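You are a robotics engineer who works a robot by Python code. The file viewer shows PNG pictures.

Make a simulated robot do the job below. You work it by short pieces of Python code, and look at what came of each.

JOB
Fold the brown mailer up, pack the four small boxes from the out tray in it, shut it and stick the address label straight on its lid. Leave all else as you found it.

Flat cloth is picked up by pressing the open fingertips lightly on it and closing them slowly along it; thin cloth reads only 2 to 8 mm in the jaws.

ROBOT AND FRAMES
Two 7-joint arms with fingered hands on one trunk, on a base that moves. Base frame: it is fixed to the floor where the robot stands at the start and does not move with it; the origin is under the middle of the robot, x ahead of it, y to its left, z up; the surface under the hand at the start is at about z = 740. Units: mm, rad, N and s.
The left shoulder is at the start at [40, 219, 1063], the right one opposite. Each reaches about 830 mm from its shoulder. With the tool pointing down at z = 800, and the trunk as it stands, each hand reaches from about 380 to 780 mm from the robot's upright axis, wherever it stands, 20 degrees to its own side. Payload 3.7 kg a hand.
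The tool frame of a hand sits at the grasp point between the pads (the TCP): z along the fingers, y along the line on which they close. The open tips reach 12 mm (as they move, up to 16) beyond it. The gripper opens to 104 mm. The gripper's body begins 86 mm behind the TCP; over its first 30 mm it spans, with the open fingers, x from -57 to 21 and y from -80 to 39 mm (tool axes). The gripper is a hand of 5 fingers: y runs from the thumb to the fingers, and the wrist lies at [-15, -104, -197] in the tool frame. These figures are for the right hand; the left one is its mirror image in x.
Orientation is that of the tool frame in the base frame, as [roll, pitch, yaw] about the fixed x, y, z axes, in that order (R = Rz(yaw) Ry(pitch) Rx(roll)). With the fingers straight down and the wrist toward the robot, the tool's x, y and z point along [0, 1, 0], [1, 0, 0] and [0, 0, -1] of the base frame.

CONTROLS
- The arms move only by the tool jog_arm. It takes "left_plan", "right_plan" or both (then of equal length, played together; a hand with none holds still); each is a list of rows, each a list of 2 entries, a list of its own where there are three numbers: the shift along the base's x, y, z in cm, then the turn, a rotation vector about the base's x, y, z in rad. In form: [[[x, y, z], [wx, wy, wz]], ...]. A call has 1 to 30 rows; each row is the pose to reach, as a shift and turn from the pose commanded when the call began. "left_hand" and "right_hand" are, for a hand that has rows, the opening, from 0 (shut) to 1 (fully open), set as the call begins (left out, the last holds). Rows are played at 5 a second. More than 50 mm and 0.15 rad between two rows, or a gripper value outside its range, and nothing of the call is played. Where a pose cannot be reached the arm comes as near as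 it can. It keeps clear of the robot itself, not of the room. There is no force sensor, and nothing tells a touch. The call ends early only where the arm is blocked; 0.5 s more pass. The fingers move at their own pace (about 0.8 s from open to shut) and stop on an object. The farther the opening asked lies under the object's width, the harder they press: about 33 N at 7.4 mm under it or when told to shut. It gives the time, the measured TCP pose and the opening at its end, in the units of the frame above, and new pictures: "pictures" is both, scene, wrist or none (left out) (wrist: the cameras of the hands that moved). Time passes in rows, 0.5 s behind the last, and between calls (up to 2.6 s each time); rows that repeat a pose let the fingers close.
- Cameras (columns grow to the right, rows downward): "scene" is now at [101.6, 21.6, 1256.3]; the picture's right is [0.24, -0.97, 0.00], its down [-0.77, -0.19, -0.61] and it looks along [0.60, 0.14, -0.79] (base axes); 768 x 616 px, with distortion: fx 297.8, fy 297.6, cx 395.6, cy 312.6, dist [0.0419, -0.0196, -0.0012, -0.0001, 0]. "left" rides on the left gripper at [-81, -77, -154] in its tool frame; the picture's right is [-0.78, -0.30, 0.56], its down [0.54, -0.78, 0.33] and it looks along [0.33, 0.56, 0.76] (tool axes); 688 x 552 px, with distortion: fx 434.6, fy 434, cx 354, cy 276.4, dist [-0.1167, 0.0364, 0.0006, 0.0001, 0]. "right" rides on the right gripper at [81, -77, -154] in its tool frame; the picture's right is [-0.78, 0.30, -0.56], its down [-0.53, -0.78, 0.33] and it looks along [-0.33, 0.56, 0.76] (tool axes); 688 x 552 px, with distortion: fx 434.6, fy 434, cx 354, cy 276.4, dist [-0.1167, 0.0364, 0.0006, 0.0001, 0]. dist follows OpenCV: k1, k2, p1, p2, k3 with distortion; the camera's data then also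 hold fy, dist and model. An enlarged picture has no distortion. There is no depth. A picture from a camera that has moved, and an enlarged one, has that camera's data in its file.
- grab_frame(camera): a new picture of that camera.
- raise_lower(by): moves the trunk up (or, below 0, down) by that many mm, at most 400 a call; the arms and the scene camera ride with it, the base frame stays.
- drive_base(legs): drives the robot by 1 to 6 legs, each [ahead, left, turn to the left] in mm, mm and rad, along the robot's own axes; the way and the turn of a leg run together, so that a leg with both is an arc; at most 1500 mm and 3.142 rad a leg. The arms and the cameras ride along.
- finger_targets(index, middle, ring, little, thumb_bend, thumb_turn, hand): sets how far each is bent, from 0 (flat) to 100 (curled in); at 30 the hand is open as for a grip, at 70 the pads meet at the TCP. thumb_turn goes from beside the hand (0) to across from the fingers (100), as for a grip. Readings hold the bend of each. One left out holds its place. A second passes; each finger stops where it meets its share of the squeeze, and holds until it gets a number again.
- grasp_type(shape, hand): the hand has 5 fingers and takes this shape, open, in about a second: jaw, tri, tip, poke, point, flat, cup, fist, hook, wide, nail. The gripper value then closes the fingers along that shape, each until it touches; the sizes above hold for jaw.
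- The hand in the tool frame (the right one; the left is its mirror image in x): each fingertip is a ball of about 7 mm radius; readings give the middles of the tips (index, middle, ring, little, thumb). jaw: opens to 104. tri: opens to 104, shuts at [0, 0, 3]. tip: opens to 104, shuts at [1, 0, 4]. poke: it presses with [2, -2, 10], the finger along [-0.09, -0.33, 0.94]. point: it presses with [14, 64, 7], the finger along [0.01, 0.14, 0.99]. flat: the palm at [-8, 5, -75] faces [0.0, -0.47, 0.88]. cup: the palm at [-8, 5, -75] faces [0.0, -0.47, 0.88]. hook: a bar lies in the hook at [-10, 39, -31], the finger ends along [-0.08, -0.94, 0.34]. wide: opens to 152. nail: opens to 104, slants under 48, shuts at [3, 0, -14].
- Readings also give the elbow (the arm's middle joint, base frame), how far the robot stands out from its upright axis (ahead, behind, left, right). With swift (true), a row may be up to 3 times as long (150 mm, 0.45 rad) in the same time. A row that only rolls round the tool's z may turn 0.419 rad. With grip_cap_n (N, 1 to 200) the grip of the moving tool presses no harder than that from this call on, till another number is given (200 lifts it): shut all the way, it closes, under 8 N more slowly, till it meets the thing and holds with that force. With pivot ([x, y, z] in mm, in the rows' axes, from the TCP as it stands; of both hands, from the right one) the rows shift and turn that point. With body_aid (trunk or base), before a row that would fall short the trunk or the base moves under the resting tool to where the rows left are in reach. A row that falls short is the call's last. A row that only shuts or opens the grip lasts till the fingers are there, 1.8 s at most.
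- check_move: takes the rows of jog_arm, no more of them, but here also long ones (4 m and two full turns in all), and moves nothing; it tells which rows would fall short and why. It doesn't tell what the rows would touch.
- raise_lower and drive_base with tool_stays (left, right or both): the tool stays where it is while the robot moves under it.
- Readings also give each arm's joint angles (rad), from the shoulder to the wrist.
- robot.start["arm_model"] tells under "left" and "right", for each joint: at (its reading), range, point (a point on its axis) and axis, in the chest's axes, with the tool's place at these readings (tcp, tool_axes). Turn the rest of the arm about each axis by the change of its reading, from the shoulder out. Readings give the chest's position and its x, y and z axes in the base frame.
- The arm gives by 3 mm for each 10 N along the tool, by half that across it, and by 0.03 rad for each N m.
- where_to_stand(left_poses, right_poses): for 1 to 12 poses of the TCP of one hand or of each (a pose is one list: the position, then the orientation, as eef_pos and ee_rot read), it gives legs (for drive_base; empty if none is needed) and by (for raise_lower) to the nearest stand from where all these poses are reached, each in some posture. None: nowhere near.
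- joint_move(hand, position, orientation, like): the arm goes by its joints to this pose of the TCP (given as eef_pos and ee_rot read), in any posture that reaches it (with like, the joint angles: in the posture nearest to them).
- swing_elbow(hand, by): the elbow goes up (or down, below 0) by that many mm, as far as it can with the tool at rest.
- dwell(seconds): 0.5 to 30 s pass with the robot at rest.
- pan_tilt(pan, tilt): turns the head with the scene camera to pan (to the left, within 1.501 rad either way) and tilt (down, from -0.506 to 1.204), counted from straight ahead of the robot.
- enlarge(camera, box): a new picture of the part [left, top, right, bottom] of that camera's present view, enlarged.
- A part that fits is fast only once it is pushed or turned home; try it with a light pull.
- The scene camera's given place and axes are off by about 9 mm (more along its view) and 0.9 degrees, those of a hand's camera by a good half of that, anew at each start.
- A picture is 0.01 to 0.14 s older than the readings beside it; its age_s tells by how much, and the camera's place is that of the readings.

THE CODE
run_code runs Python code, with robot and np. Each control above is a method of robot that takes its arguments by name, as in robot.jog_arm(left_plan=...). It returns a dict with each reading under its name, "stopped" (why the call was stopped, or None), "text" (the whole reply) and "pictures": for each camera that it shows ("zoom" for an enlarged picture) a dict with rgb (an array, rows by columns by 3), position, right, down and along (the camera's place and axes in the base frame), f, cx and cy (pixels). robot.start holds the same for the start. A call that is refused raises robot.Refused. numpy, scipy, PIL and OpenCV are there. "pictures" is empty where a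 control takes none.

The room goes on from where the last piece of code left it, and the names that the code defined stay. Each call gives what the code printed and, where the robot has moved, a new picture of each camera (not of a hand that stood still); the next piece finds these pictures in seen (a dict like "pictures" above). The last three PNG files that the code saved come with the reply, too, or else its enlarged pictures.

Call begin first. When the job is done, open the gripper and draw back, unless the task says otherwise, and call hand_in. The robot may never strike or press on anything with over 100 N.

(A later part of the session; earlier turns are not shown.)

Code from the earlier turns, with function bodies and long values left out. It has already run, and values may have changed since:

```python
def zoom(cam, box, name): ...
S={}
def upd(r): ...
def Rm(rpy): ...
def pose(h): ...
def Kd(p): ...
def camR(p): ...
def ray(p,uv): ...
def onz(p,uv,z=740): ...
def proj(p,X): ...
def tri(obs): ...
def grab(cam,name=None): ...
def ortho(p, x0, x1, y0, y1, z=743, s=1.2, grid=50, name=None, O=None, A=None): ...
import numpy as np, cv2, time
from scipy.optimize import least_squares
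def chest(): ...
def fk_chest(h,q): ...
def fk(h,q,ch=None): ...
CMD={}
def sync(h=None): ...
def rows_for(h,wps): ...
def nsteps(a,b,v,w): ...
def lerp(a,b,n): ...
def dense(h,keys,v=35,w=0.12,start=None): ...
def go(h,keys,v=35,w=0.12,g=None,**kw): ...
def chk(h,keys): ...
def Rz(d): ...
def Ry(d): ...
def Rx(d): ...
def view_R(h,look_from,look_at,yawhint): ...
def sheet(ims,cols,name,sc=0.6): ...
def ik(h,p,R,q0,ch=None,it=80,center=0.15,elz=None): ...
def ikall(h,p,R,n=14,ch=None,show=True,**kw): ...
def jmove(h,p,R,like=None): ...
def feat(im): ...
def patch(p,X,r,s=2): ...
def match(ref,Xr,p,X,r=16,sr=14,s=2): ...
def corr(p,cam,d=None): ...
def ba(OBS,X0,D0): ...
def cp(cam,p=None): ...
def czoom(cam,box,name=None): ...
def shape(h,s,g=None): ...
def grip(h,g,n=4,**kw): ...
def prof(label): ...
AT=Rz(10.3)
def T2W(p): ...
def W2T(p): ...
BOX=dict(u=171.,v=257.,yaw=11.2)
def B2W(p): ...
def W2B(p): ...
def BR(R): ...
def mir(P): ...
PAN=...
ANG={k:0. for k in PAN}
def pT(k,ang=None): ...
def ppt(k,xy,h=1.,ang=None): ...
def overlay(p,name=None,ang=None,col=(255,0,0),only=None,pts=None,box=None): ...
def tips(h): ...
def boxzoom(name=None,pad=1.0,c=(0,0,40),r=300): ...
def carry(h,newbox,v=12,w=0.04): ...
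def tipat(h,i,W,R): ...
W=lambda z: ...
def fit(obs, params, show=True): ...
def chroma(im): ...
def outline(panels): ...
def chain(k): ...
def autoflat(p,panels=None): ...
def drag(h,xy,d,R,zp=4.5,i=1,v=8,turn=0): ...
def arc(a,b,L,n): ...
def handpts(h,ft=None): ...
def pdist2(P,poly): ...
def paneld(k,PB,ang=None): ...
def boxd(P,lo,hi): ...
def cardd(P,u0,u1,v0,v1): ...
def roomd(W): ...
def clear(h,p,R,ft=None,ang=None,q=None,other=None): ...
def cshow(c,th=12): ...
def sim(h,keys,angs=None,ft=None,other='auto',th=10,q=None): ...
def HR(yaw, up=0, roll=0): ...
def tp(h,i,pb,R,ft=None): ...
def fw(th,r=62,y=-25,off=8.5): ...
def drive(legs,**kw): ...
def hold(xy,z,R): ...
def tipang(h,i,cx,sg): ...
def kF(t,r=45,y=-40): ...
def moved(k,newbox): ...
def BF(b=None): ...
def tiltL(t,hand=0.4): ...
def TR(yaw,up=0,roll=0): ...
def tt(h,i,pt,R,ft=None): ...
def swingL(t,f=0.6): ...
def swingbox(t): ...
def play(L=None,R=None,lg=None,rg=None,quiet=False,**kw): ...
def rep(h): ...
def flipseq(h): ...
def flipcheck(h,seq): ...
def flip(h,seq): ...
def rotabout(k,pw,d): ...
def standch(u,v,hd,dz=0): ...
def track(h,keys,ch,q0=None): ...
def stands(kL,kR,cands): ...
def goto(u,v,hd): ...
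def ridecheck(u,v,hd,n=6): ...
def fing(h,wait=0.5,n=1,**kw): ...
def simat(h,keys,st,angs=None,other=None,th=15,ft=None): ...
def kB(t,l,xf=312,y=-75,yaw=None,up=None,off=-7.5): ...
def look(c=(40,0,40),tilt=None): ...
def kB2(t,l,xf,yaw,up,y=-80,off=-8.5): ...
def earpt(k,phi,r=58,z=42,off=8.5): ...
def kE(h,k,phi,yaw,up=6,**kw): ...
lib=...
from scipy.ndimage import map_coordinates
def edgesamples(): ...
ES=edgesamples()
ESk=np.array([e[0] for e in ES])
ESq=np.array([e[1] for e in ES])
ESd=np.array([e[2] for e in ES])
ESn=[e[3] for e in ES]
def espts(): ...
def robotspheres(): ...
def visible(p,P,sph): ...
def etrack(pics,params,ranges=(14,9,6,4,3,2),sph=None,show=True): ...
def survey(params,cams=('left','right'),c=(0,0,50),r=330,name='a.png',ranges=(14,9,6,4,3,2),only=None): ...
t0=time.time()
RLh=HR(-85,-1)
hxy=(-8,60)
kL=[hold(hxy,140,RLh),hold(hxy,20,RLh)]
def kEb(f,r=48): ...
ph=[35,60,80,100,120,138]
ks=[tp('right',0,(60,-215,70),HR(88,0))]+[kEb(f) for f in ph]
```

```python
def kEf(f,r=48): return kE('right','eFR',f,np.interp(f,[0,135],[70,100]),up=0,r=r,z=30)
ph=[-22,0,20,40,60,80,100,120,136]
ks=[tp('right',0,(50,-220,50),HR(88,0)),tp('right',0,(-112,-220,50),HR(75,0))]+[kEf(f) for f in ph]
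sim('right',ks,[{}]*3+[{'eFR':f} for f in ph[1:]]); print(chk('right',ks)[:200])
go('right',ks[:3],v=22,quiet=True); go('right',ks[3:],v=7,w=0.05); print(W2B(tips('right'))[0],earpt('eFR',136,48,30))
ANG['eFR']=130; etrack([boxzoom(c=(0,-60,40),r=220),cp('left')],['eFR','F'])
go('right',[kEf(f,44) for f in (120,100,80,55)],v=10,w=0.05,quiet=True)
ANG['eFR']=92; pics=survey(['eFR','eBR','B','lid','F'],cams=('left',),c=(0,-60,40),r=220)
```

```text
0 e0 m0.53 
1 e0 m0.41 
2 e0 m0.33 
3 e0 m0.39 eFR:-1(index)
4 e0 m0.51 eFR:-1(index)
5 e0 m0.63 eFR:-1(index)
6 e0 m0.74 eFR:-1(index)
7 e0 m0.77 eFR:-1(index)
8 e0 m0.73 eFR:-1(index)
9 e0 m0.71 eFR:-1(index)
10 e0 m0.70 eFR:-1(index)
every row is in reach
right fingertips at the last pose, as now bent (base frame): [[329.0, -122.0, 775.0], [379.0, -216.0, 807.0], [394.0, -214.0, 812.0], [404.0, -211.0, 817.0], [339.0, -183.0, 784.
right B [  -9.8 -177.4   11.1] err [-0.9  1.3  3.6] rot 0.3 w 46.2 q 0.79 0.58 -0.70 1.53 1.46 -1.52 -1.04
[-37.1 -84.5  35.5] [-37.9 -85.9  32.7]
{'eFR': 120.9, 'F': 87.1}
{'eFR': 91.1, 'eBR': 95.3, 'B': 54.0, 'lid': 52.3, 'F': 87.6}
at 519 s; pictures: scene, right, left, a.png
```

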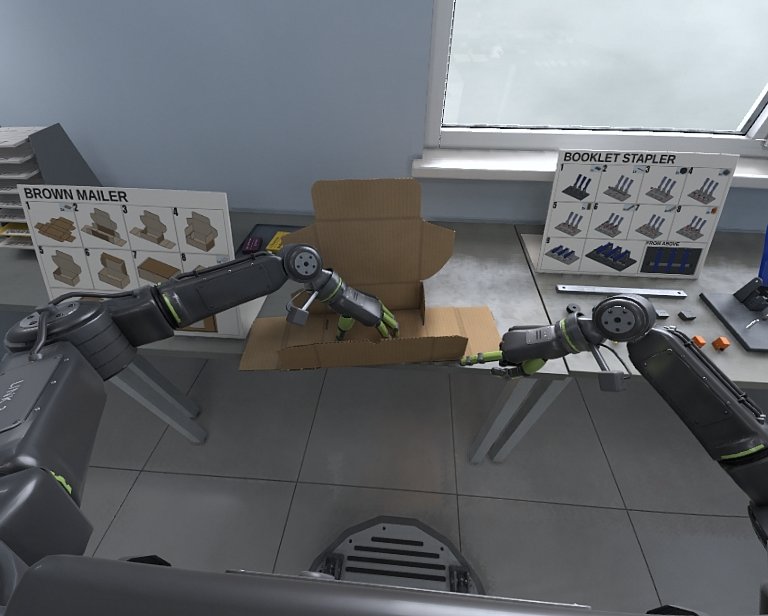

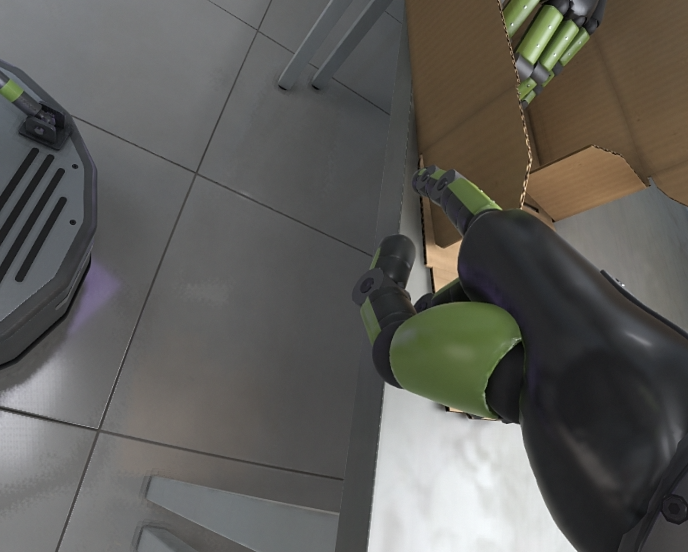

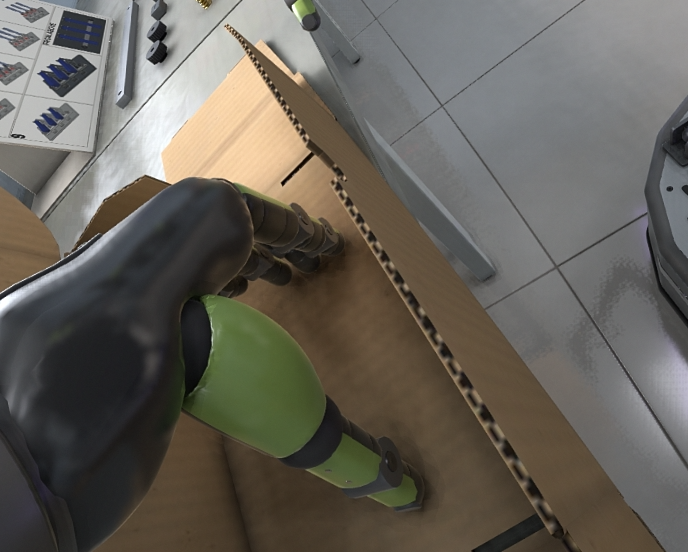

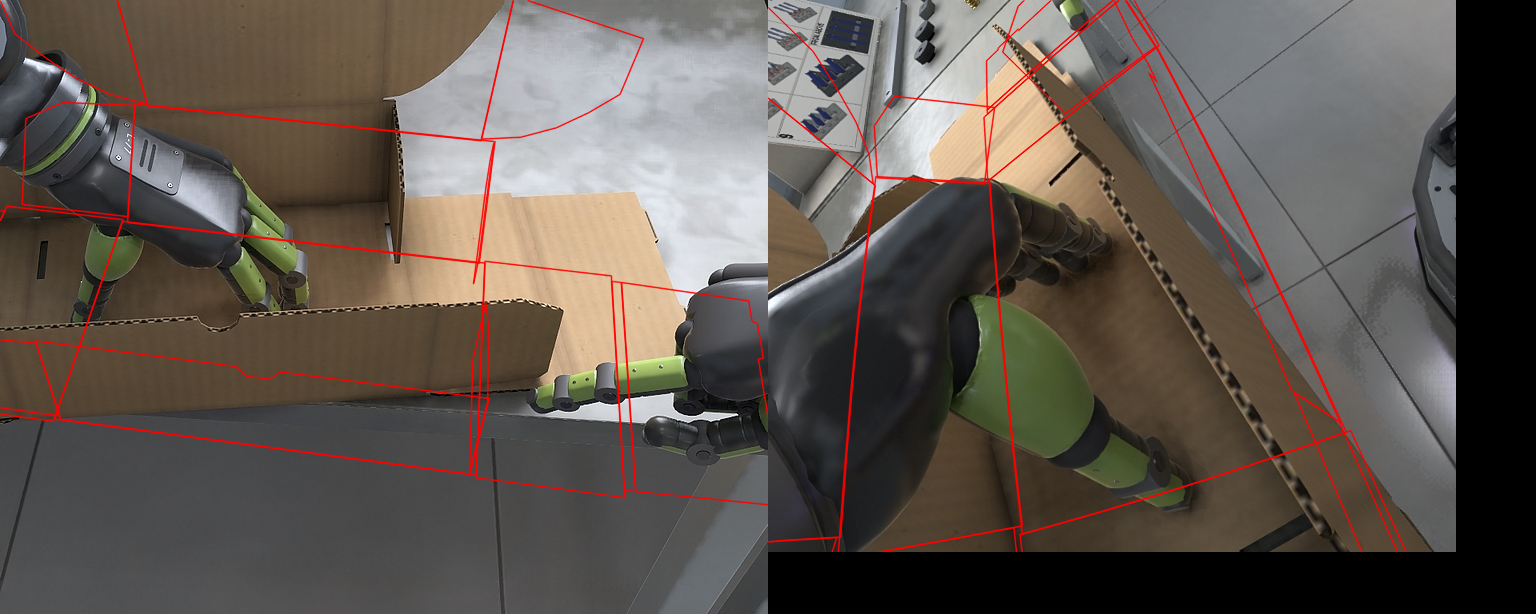

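```python
rep('left')
p,R=CMD['right']; go('right',[(p+AT@[-20,-50,20],R),(p+AT@[20,-70,140],R)],v=20,quiet=True)
p,R=CMD['left']; go('left',[(p+[0,0,12],R),(p+AT@[5,0,130],R),(T2W([-20,380,230]),TR(-50,0))],v=20,quiet=True)
BOX.update(u=75,v=415,yaw=6); ANG.update(eFR=0,B=77,lid=0,F=92)
z=boxzoom(c=(0,60,40),r=420); autoflat(z,['SL','TL','IL','SR','TR','IR'])
pics=survey(['u','v','yaw','eFR','eBR','B','lid','F'],cams=('right',),r=400)
sc=cp('scene'); print(tri([(cp('scene',robot.start['pictures']['scene']),(289,374)),(corr(robot.start['pictures']['left'],'left'),(622,421))]))
czoom('scene',[0,160,330,400],'b.png');
```

```text
left B [-8.7 58.6 14.3] err [-0.7 -1.4  5.3] rot 1.2 w 103.8 q 1.24 0.67 -1.42 1.50 1.80 -1.04 -0.89
box [ 66.7 403.5   8.5] score 0.48
{'u': 66.2, 'v': 403.3, 'yaw': 8.4, 'eFR': 3.7, 'eBR': 93.0, 'B': 79.5, 'lid': 0.0, 'F': 93.8}
(array([296.7, 277.2, 737.2]), array([1.8, 1.8]))
at 524 s; pictures: scene, right, left, a.png, b.png
```

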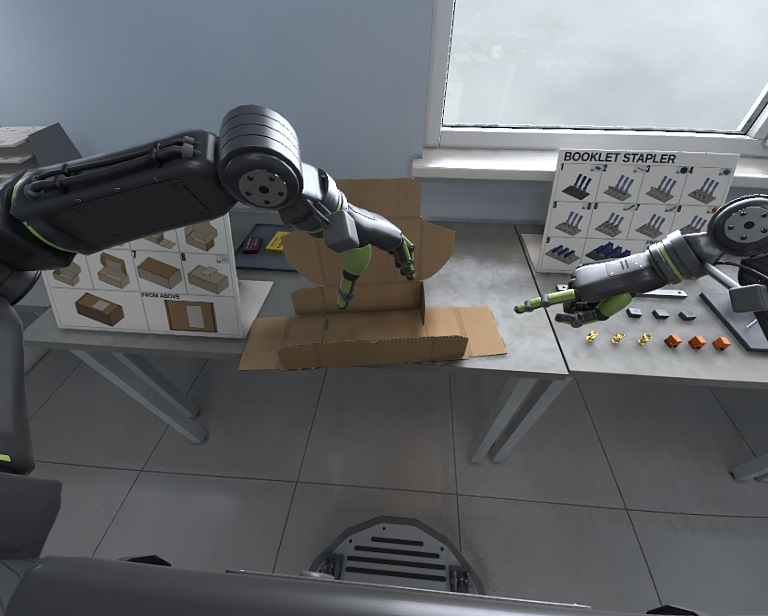

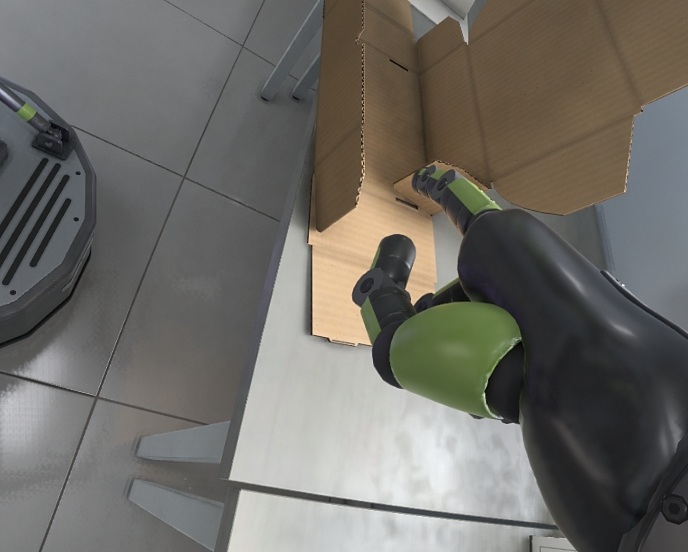

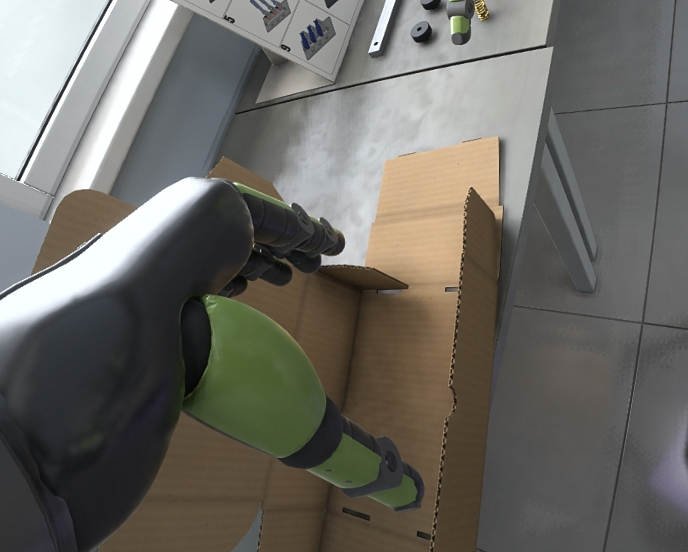

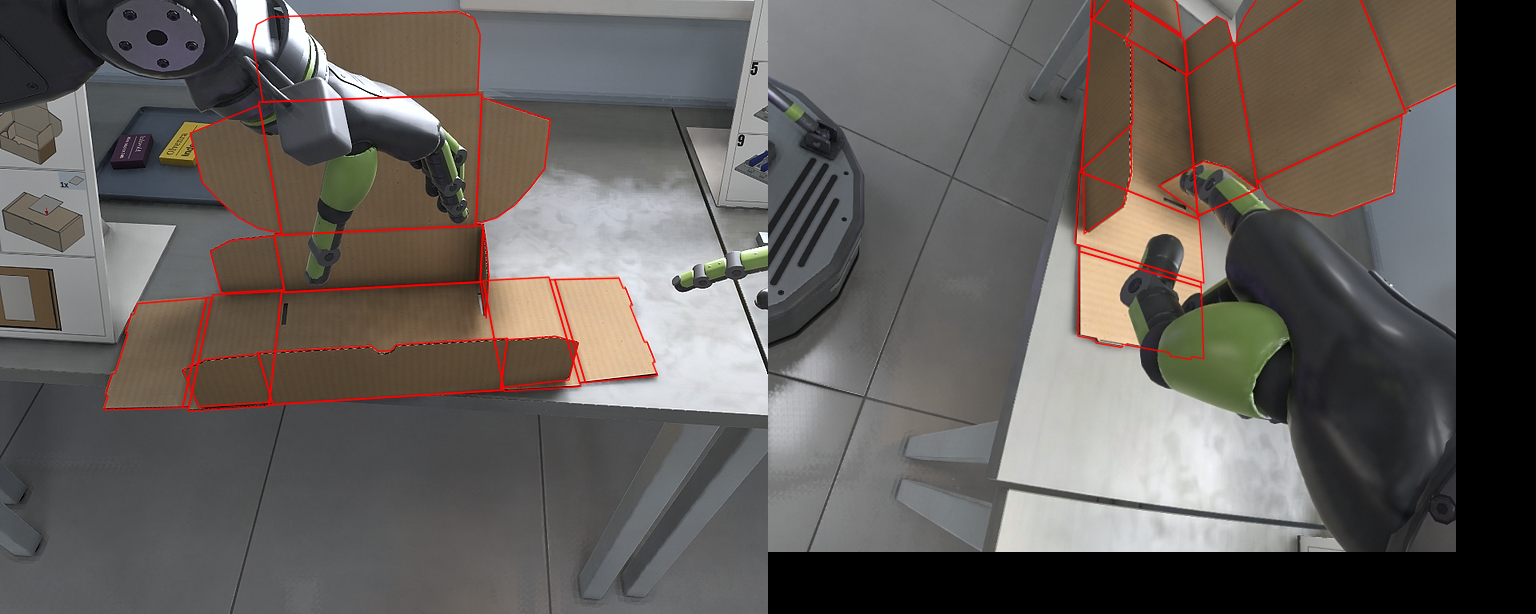

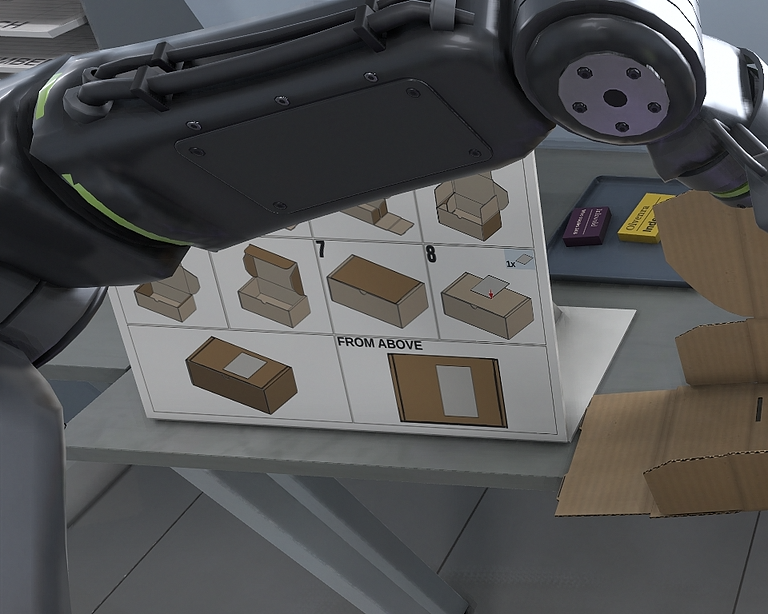

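```python
print('card corner now',W2T(onz(cp('scene'),[(243,339)],741)),' at start',W2T([296.7,277.2,740]))
go('left',[(T2W([-70,520,250]),TR(-45,0))],quiet=True)
shape('right','jaw'); upd(robot.grasp_type(shape='jaw',hand='right')); print(S['right_bend'])
Rp=HR(0,-3,20)
kP=[(B2W([-70,-85,150]),Rp),(B2W([-72,-58,60]),Rp)]
nb=dict(BOX,u=45,v=325,yaw=-5)
sim('right',kP+[moved(kP[-1],nb)]); print(chk('right',kP+[moved(kP[-1],nb)])[:200])
```

```text
card corner now [[ 35.9 694.    1. ]]  at start [ 38.2 680.6   0. ]
[31.0, 30.0, 30.0, 31.0, 33.0, 97.0]
0 e0 m0.47 
1 e0 m0.52 
2 e0 m0.27 eFR:-7(little) F:3(index)
every row is in reach
right fingertips at the last pose, as now bent (base frame): [[358.0, -122.0, 798.0], [360.0, -138.0, 792.0], [361.0, -154.0, 790.0], [362.0, -176.0, 802.0], [241.0, -141.0, 803.
at 530 s; pictures: scene, right, left
```

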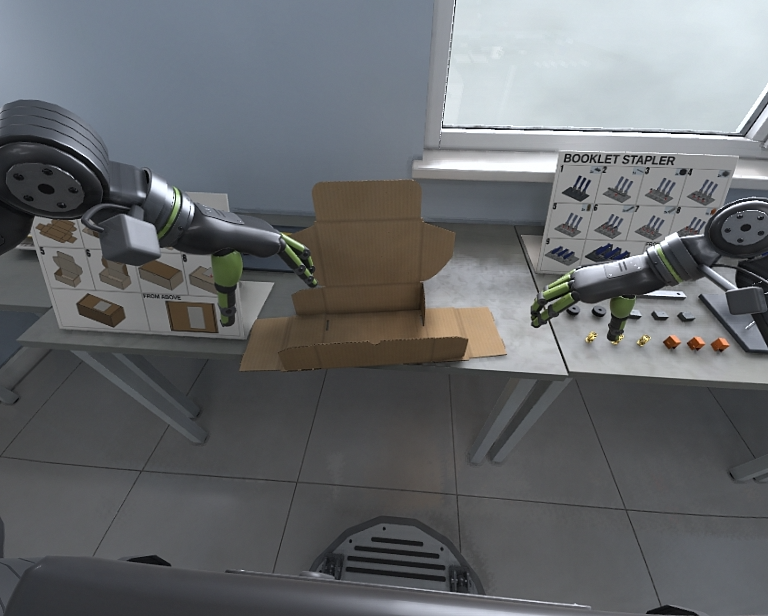

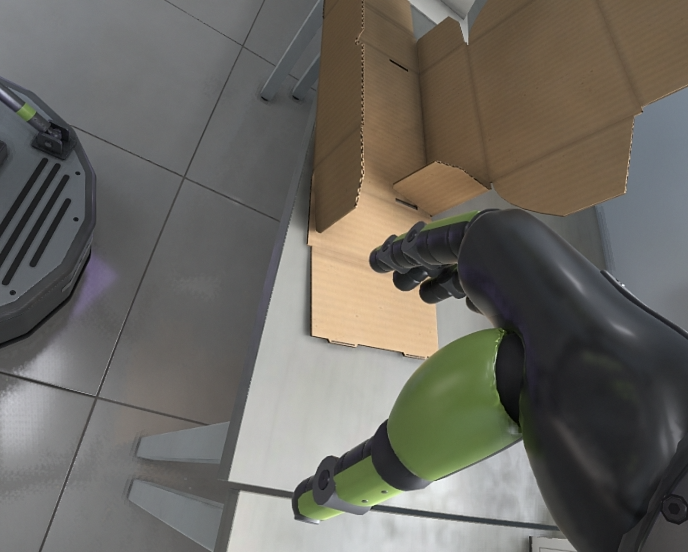

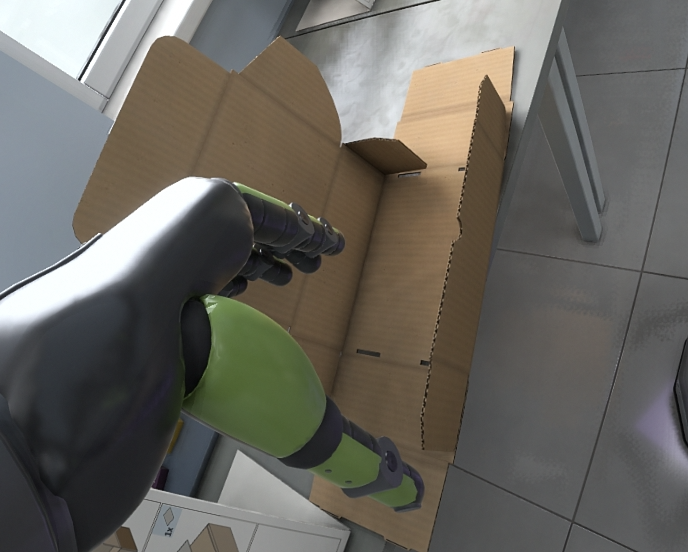

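```python
go('right',kP,v=25,grip_cap_n=14,quiet=True)
fing('right',wait=0,index=60,middle=60,ring=58,thumb_bend=60); print(S['right_bend'])
fing('right',wait=0.5,index=72,middle=72,ring=71,thumb_bend=72); print(S['right_bend'],W2B(tips('right'))[:,0])
fing('right',wait=0.5,index=72,middle=72,ring=71,thumb_bend=72); print(S['right_bend'],W2B(tips('right'))[:,0])
carry('right',dict(BOX,u=60,v=375,yaw=4),v=6,w=0.03)
etrack([boxzoom(r=400),cp('left')],['u','v','yaw','F'])
carry('right',dict(BOX,u=45,v=325,yaw=-5),v=6,w=0.03)
pics=survey(['u','v','yaw','eFR','eBR','B','F'],cams=('left',),r=400)
```

```text
[50.0, 50.0, 52.0, 31.0, 48.0, 98.0]
[70.0, 70.0, 70.0, 30.0, 67.0, 100.0] [-62.4 -63.5 -63.3 -13.  -77.1]
[71.0, 71.0, 71.0, 30.0, 72.0, 100.0] [-66.9 -65.4 -65.  -13.3 -79.5]
right B [-85.6 -77.2  63.2] err [1.  2.1 3.2] rot 0.5 w 0.5 q 0.75 0.45 -0.89 2.09 0.59 -1.52 1.15
{'u': 57.1, 'v': 375.2, 'yaw': 8.4, 'F': 88.9}
right B [-103.1  -81.7   62.3] err [-0.3  0.8  2.3] rot 0.4 w 0.5 q 0.67 0.50 -0.87 2.26 0.43 -1.69 1.38
{'u': 44.8, 'v': 324.2, 'yaw': -5.0, 'eFR': 5.2, 'eBR': 95.2, 'B': 80.1, 'F': 88.6}
at 544 s; pictures: scene, right, a.png
```

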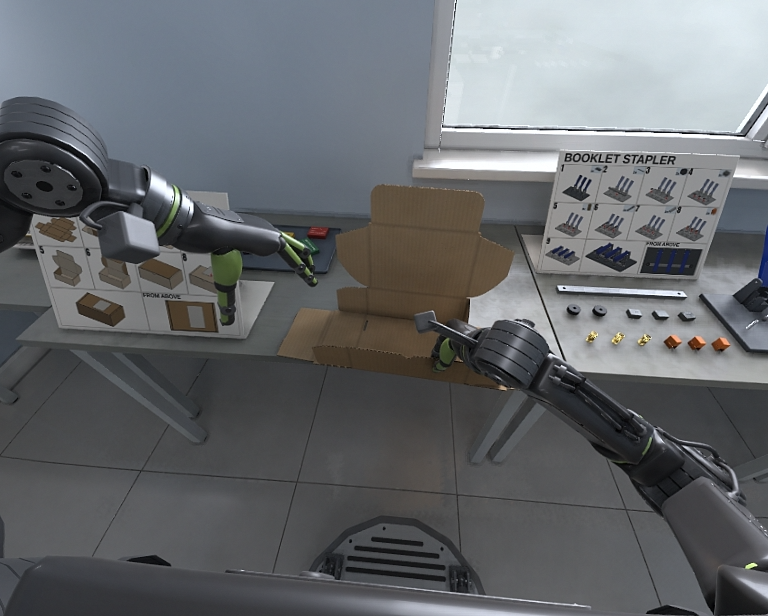

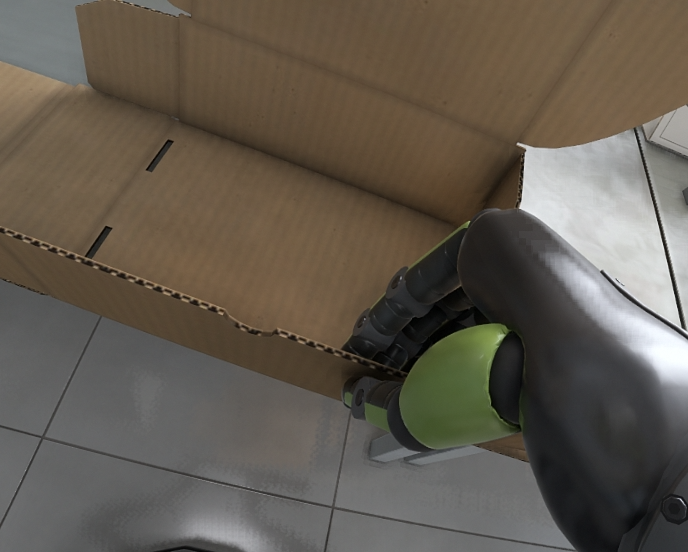

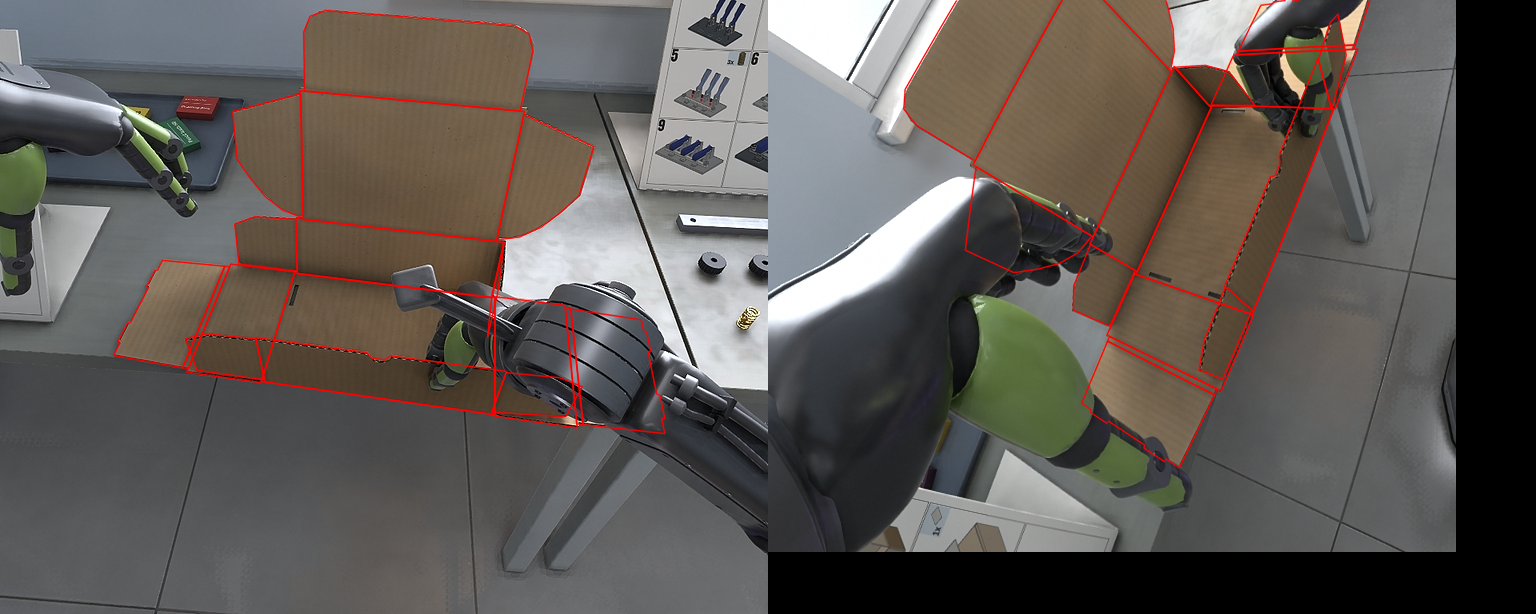

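```python
RLh=HR(-85,-1); hxy=(-5,85)
kL=[hold(hxy,140,RLh),hold(hxy,20,RLh)]
sim('left',kL,th=20)
go('left',kL,v=25,quiet=True); go('left',[hold(hxy,8,RLh)],v=4)
p,R=CMD['right']; go('right',[(p+BF()[1]@[-10,0,-1],R)],v=4,quiet=True)
fing('right',wait=0.3,index=45,middle=45,ring=45,thumb_bend=45)
p,R=CMD['right']; go('right',[(p+BF()[1]@[0,-15,60],R),(B2W([-100,-250,130]),HR(60,0))],v=20,quiet=True,grip_cap_n=200)
def pointer(h):
    fing(h,n=3,wait=0.3,index=0,middle=100,ring=100,little=100,thumb_bend=100,thumb_turn=80); print(S[h+'_bend'],S[h+'_fingertips'][0])
pointer('right')
ANG['F']=82; pics=survey(['u','v','yaw','eFR','eBR','B','F'],cams=('left',),r=330)
```

```text
0 e0 m0.70 
1 e0 m0.83 base:5(middle) table:7(middle) SL:9(thumb)
left B [-4.1 84.  14.4] err [ 0.9 -1.   6.4] rot 1.1 w 103.3 q 1.26 0.62 -1.45 1.46 1.81 -1.02 -0.89
Traceback (most recent call last):
  File "code93", line 6, in <module>
    fing('right',wait=0.3,index=45,middle=45,ring=45,thumb_bend=45)
    ~~~~^^^^^^^^^^^^^^^^^^^^^^^^^^^^^^^^^^^^^^^^^^^^^^^^^^^^^^^^^^^
  File "code76", line 3, in fing
    if wait: upd(robot.dwell(seconds=wait))
                 ~~~~~~~~~~~^^^^^^^^^^^^^^
Refused: 0.3 is not a number from 0.5 to 30
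at 551 s; pictures: scene, right, left
```

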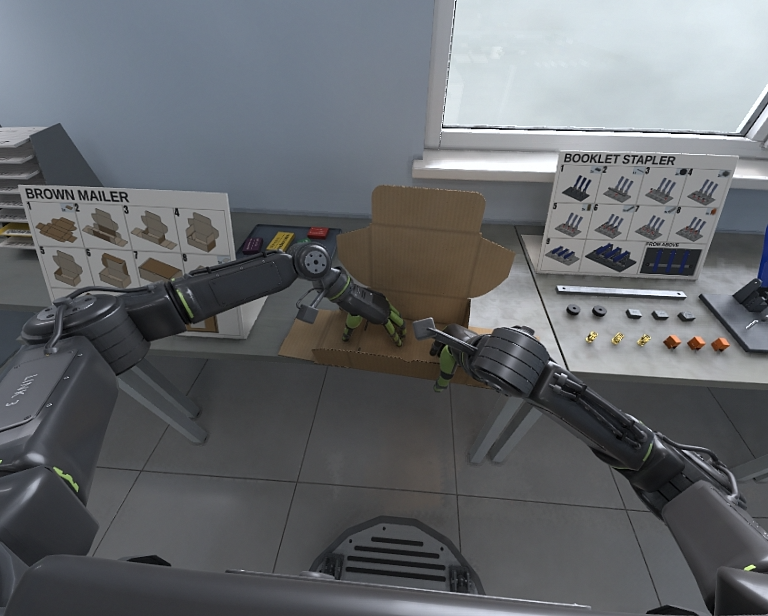

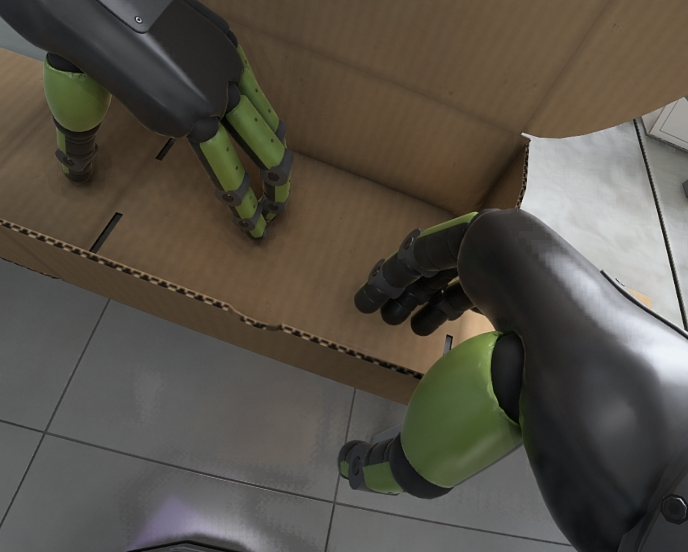

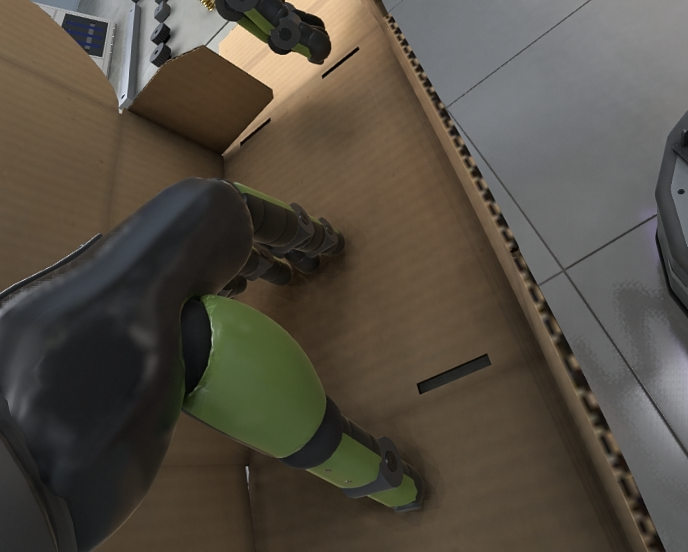

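```python
p,R=CMD['right']; go('right',[(p+BF()[1]@[0,-15,60],R),(B2W([-100,-250,130]),HR(60,0))],v=20,quiet=True,grip_cap_n=200)
def pointer(h):
    fing(h,n=3,wait=0.5,index=0,middle=100,ring=100,little=100,thumb_bend=100,thumb_turn=80); print(S[h+'_bend'],S[h+'_fingertips'][0])
pointer('right')
ANG['F']=82; pics=survey(['u','v','yaw','eFR','eBR','B','F'],cams=('left',),r=330)
```

```text
[0.0, 100.0, 100.0, 94.0, 100.0, 85.0] [11.9, 96.7, -25.0]
{'u': 45.2, 'v': 321.7, 'yaw': -5.0, 'eFR': 4.0, 'eBR': 93.4, 'B': 81.1, 'F': 82.6}
at 559 s; pictures: scene, right, a.png
```

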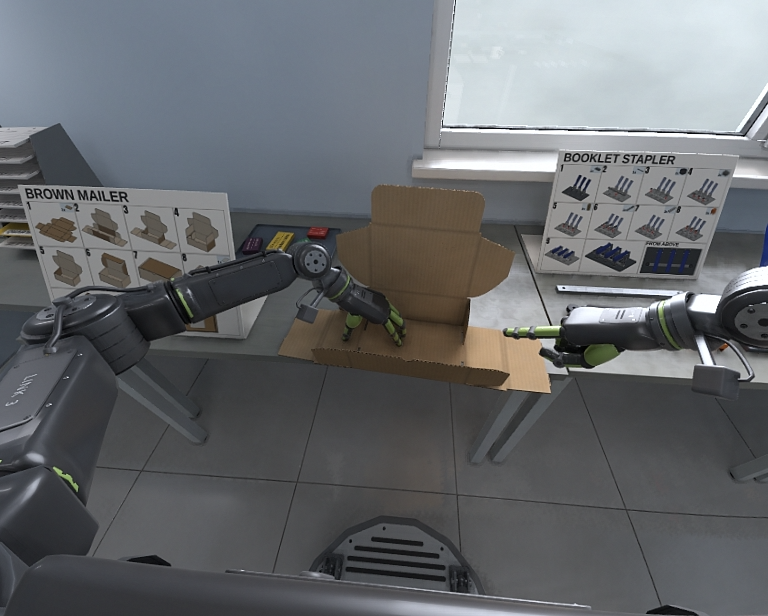

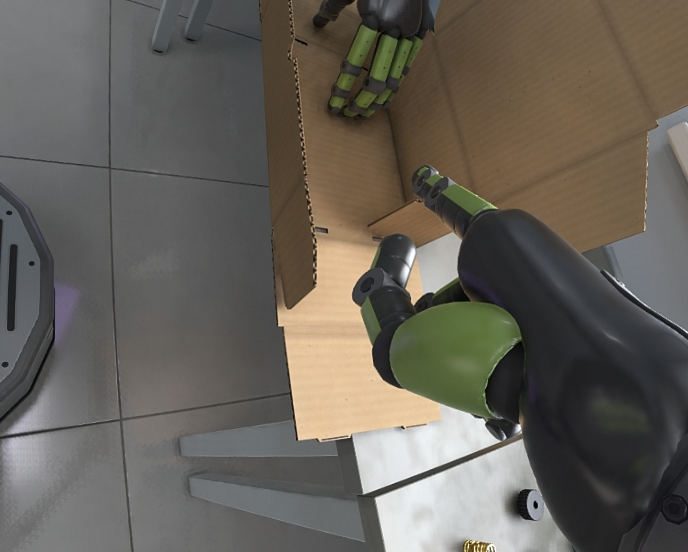

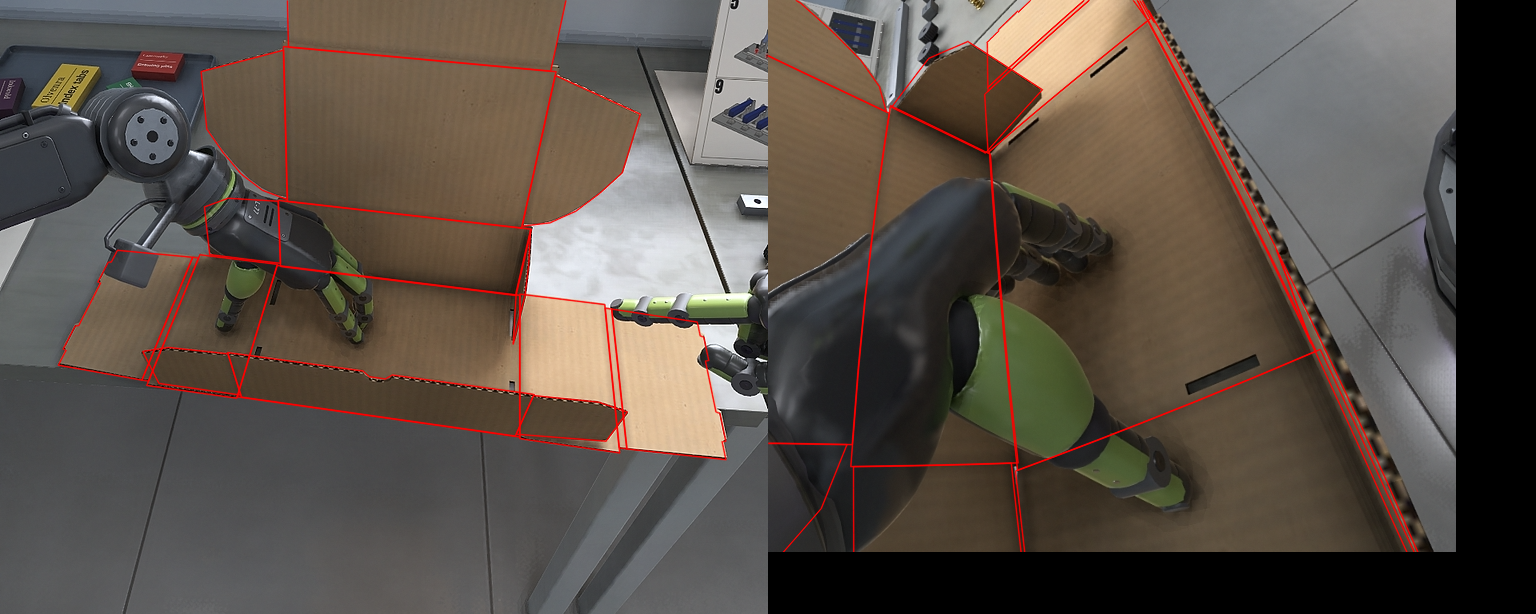

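```python
def kEf(f,r=60,z=22): return kE('right','eFR',f,np.interp(f,[0,135],[70,100]),up=-4,r=r,z=z)
ks=[tp('right',0,(-115,-200,70),HR(70,-4)),kEf(-18)]+[kEf(f) for f in (0,10,20,32)]
sim('right',ks+[kEf(60),kEf(90),kEf(135,50,25)],[{}]*3+[{'eFR':f} for f in (10,20,32,60,90,135)])
go('right',ks[:2],v=22,quiet=True); go('right',ks[2:],v=5,w=0.05); print(W2B(tips('right'))[0],earpt('eFR',32,60,22))
ANG['eFR']=22; pics=survey(['u','v','yaw','eFR','F'],cams=('right',),c=(-30,-80,30),r=200)
```

```text
0 e0 m0.33 
1 e0 m0.38 
2 e0 m0.44 eFR:3(index)
3 e0 m0.51 eFR:-1(index)
4 e0 m0.57 eFR:-1(index)
5 e0 m0.65 eFR:-1(index)
6 e0 m0.70 eFR:-1(index)
7 e0 m0.65 eFR:-1(index)
8 e0 m0.62 eFR:-1(index)
right B [ -65.7 -269.1   10.1] err [-1.  -0.8  2.3] rot 0.3 w 46.5 q 0.52 1.07 -0.58 1.87 1.54 -1.26 -0.77
[ -54.6 -171.7   28.3] [ -54.5 -169.9   26. ]
{'u': 46.7, 'v': 319.1, 'yaw': -3.5, 'eFR': 22.7, 'F': 94.9}
at 564 s; pictures: scene, right, a.png
```

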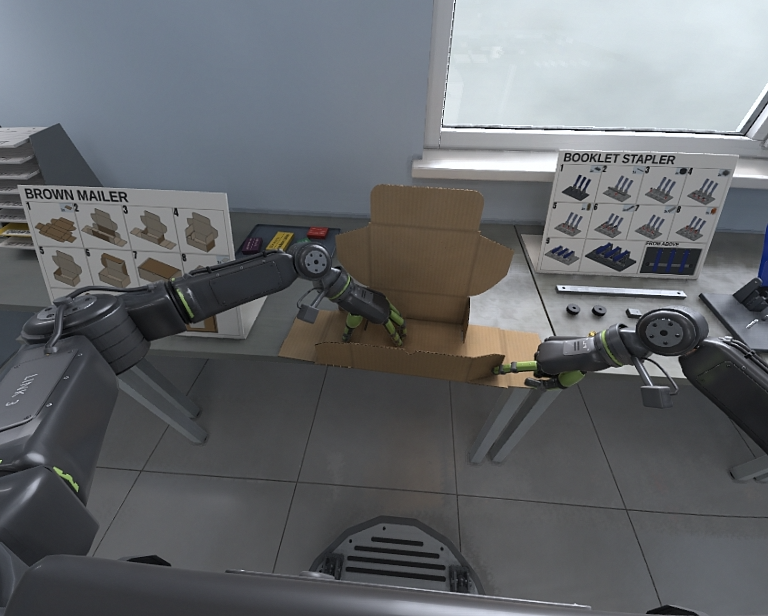

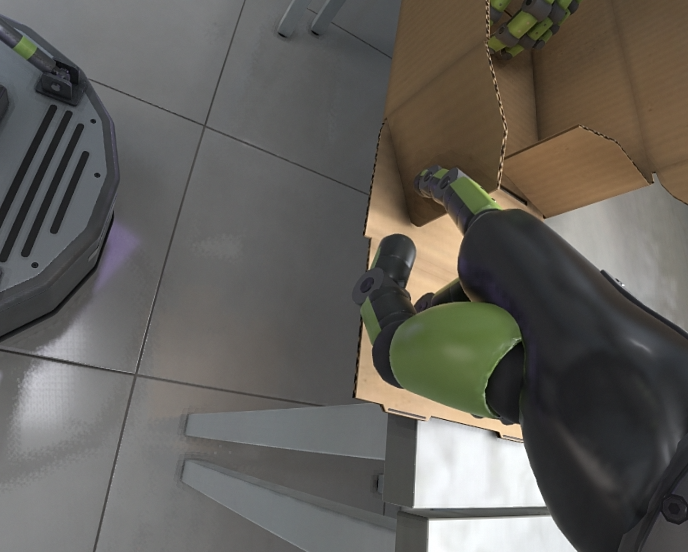

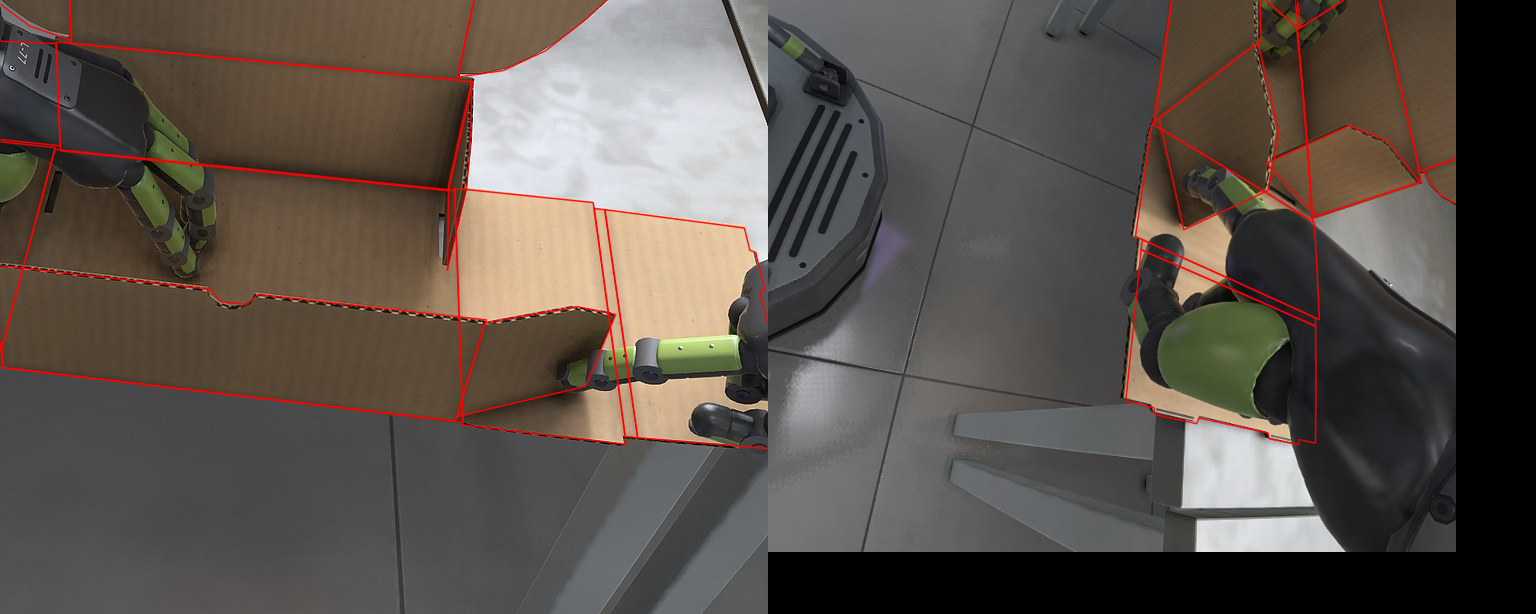

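```python
p,R=CMD['left']; go('left',[(p+[0,0,-3],R)],v=3)
ANG['F']=93
for fs,zs in (((42,54,66),(25,29,33)),((80,94,108),(36,38,40))):
    go('right',[kEf(f,58,z) for f,z in zip(fs,zs)],v=6,w=0.05,quiet=True); print(W2B(tips('right'))[0],earpt('eFR',fs[-1],58,zs[-1]))
    ANG['eFR']=fs[-1]-6; pics=survey(['u','v','yaw','eFR','F'],cams=('right',),c=(-30,-80,30),r=200)
```

```text
left B [-2.1 89.2 13.9] err [ 2.9 -0.9  8.9] rot 1.7 w 103.7 q 1.25 0.62 -1.44 1.45 1.82 -1.01 -0.90
[ -17.3 -150.8   29.4] [ -24.8 -145.9   31.4]
{'u': 47.2, 'v': 319.4, 'yaw': -3.4, 'eFR': 38.1, 'F': 91.3}
[ -18.3 -103.7   41. ] [ -17.3 -104.7   39.7]
{'u': 47.1, 'v': 320.0, 'yaw': -3.6, 'eFR': 104.0, 'F': 90.4}
at 571 s; pictures: scene, right, a.png
```

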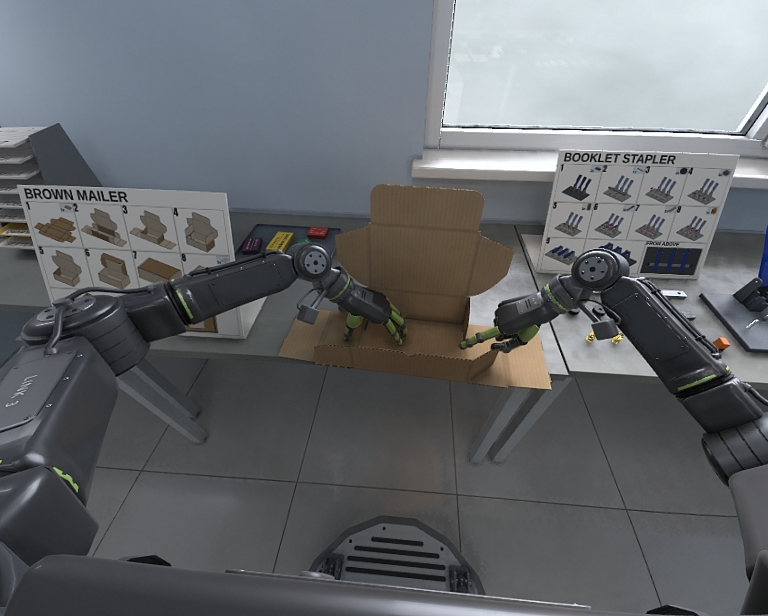

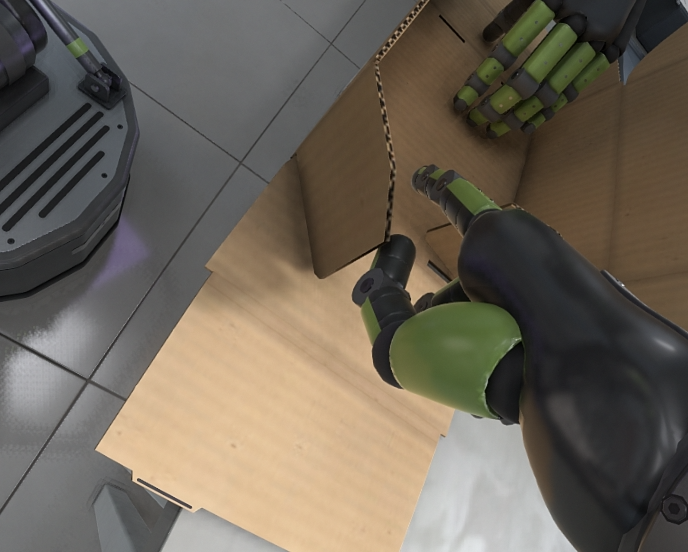

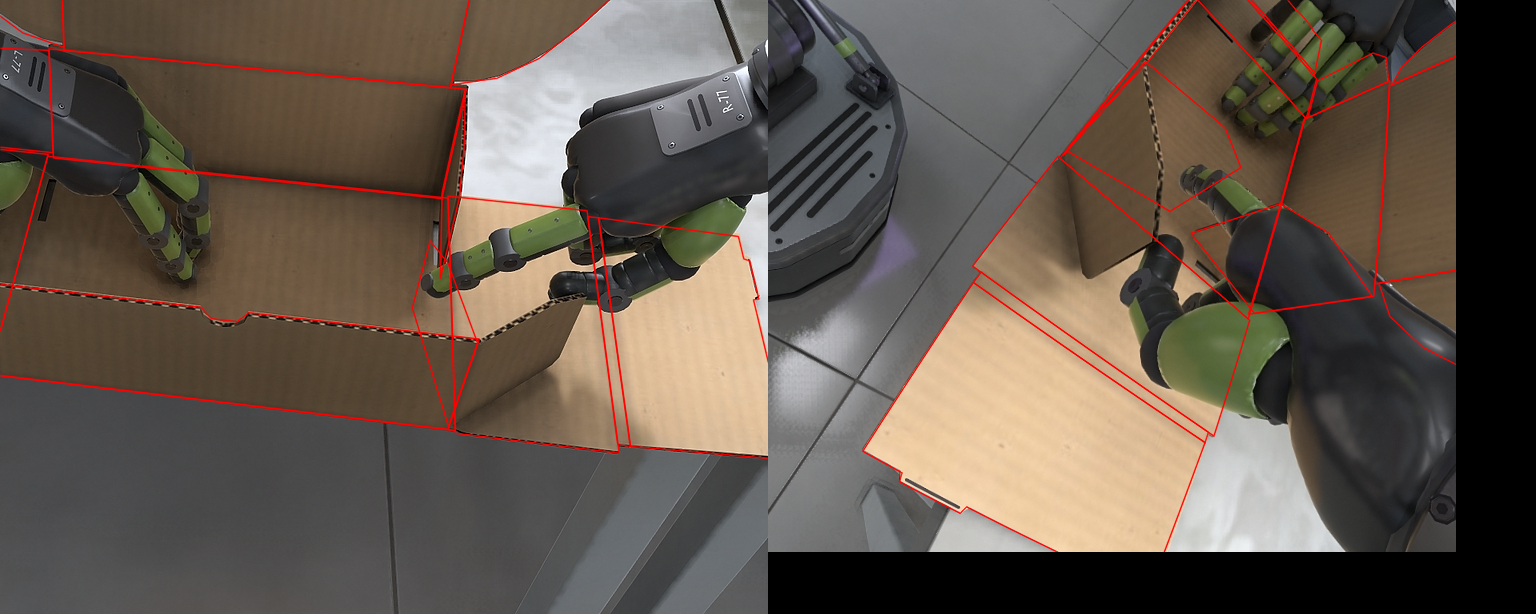

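```python
ANG.update(eFR=38,F=90)
p,R=CMD['right']
def kEf(f,r=44,z=27): return kE('right','eFR',f,np.interp(f,[30,135],[55,110]),up=-2,r=r,z=z)
ks=[(p+BF()[1]@[8,-25,75],R),tp('right',0,(-75,-200,110),HR(60,-2)),kEf(8,55),kEf(25)]
fs=[38,50,62,75,90,105,120,137]
sim('right',ks+[kEf(f) for f in fs],[{}]*4+[{'eFR':f} for f in fs]); print(chk('right',ks+[kEf(f) for f in fs])[:200])
go('right',ks,v=20,quiet=True)
go('right',[kEf(f) for f in fs[:5]],v=6,w=0.05,quiet=True); print(W2B(tips('right'))[0],earpt('eFR',90,44,27))
ANG['eFR']=85; pics=survey(['u','v','yaw','eFR','F'],cams=('left',),c=(-30,-80,30),r=200)
```

```text
0 e0 m0.49 
1 e0 m0.37 
2 e0 m0.33 
3 e0 m0.36 eFR:9(index)
4 e0 m0.44 eFR:-1(index)
5 e0 m0.54 eFR:-1(index)
6 e0 m0.65 eFR:-1(index)
7 e0 m0.76 eFR:-1(index)
8 e0 m0.78 eFR:-1(index)
9 e0 m0.69 eFR:-1(index)
10 e0 m0.62 eFR:-1(index)
11 e0 m0.56 eFR:-1(index)
every row is in reach
right fingertips at the last pose, as now bent (base frame): [[340.0, -167.0, 770.0], [406.0, -248.0, 805.0], [420.0, -243.0, 811.0], [430.0, -239.0, 816.0], [361.0, -224.0, 781.
[ -22.  -120.8   34.4] [ -32. -123.   28.]
{'u': 47.3, 'v': 320.2, 'yaw': -3.4, 'eFR': 95.6, 'F': 90.4}
at 579 s; pictures: scene, right, a.png
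```

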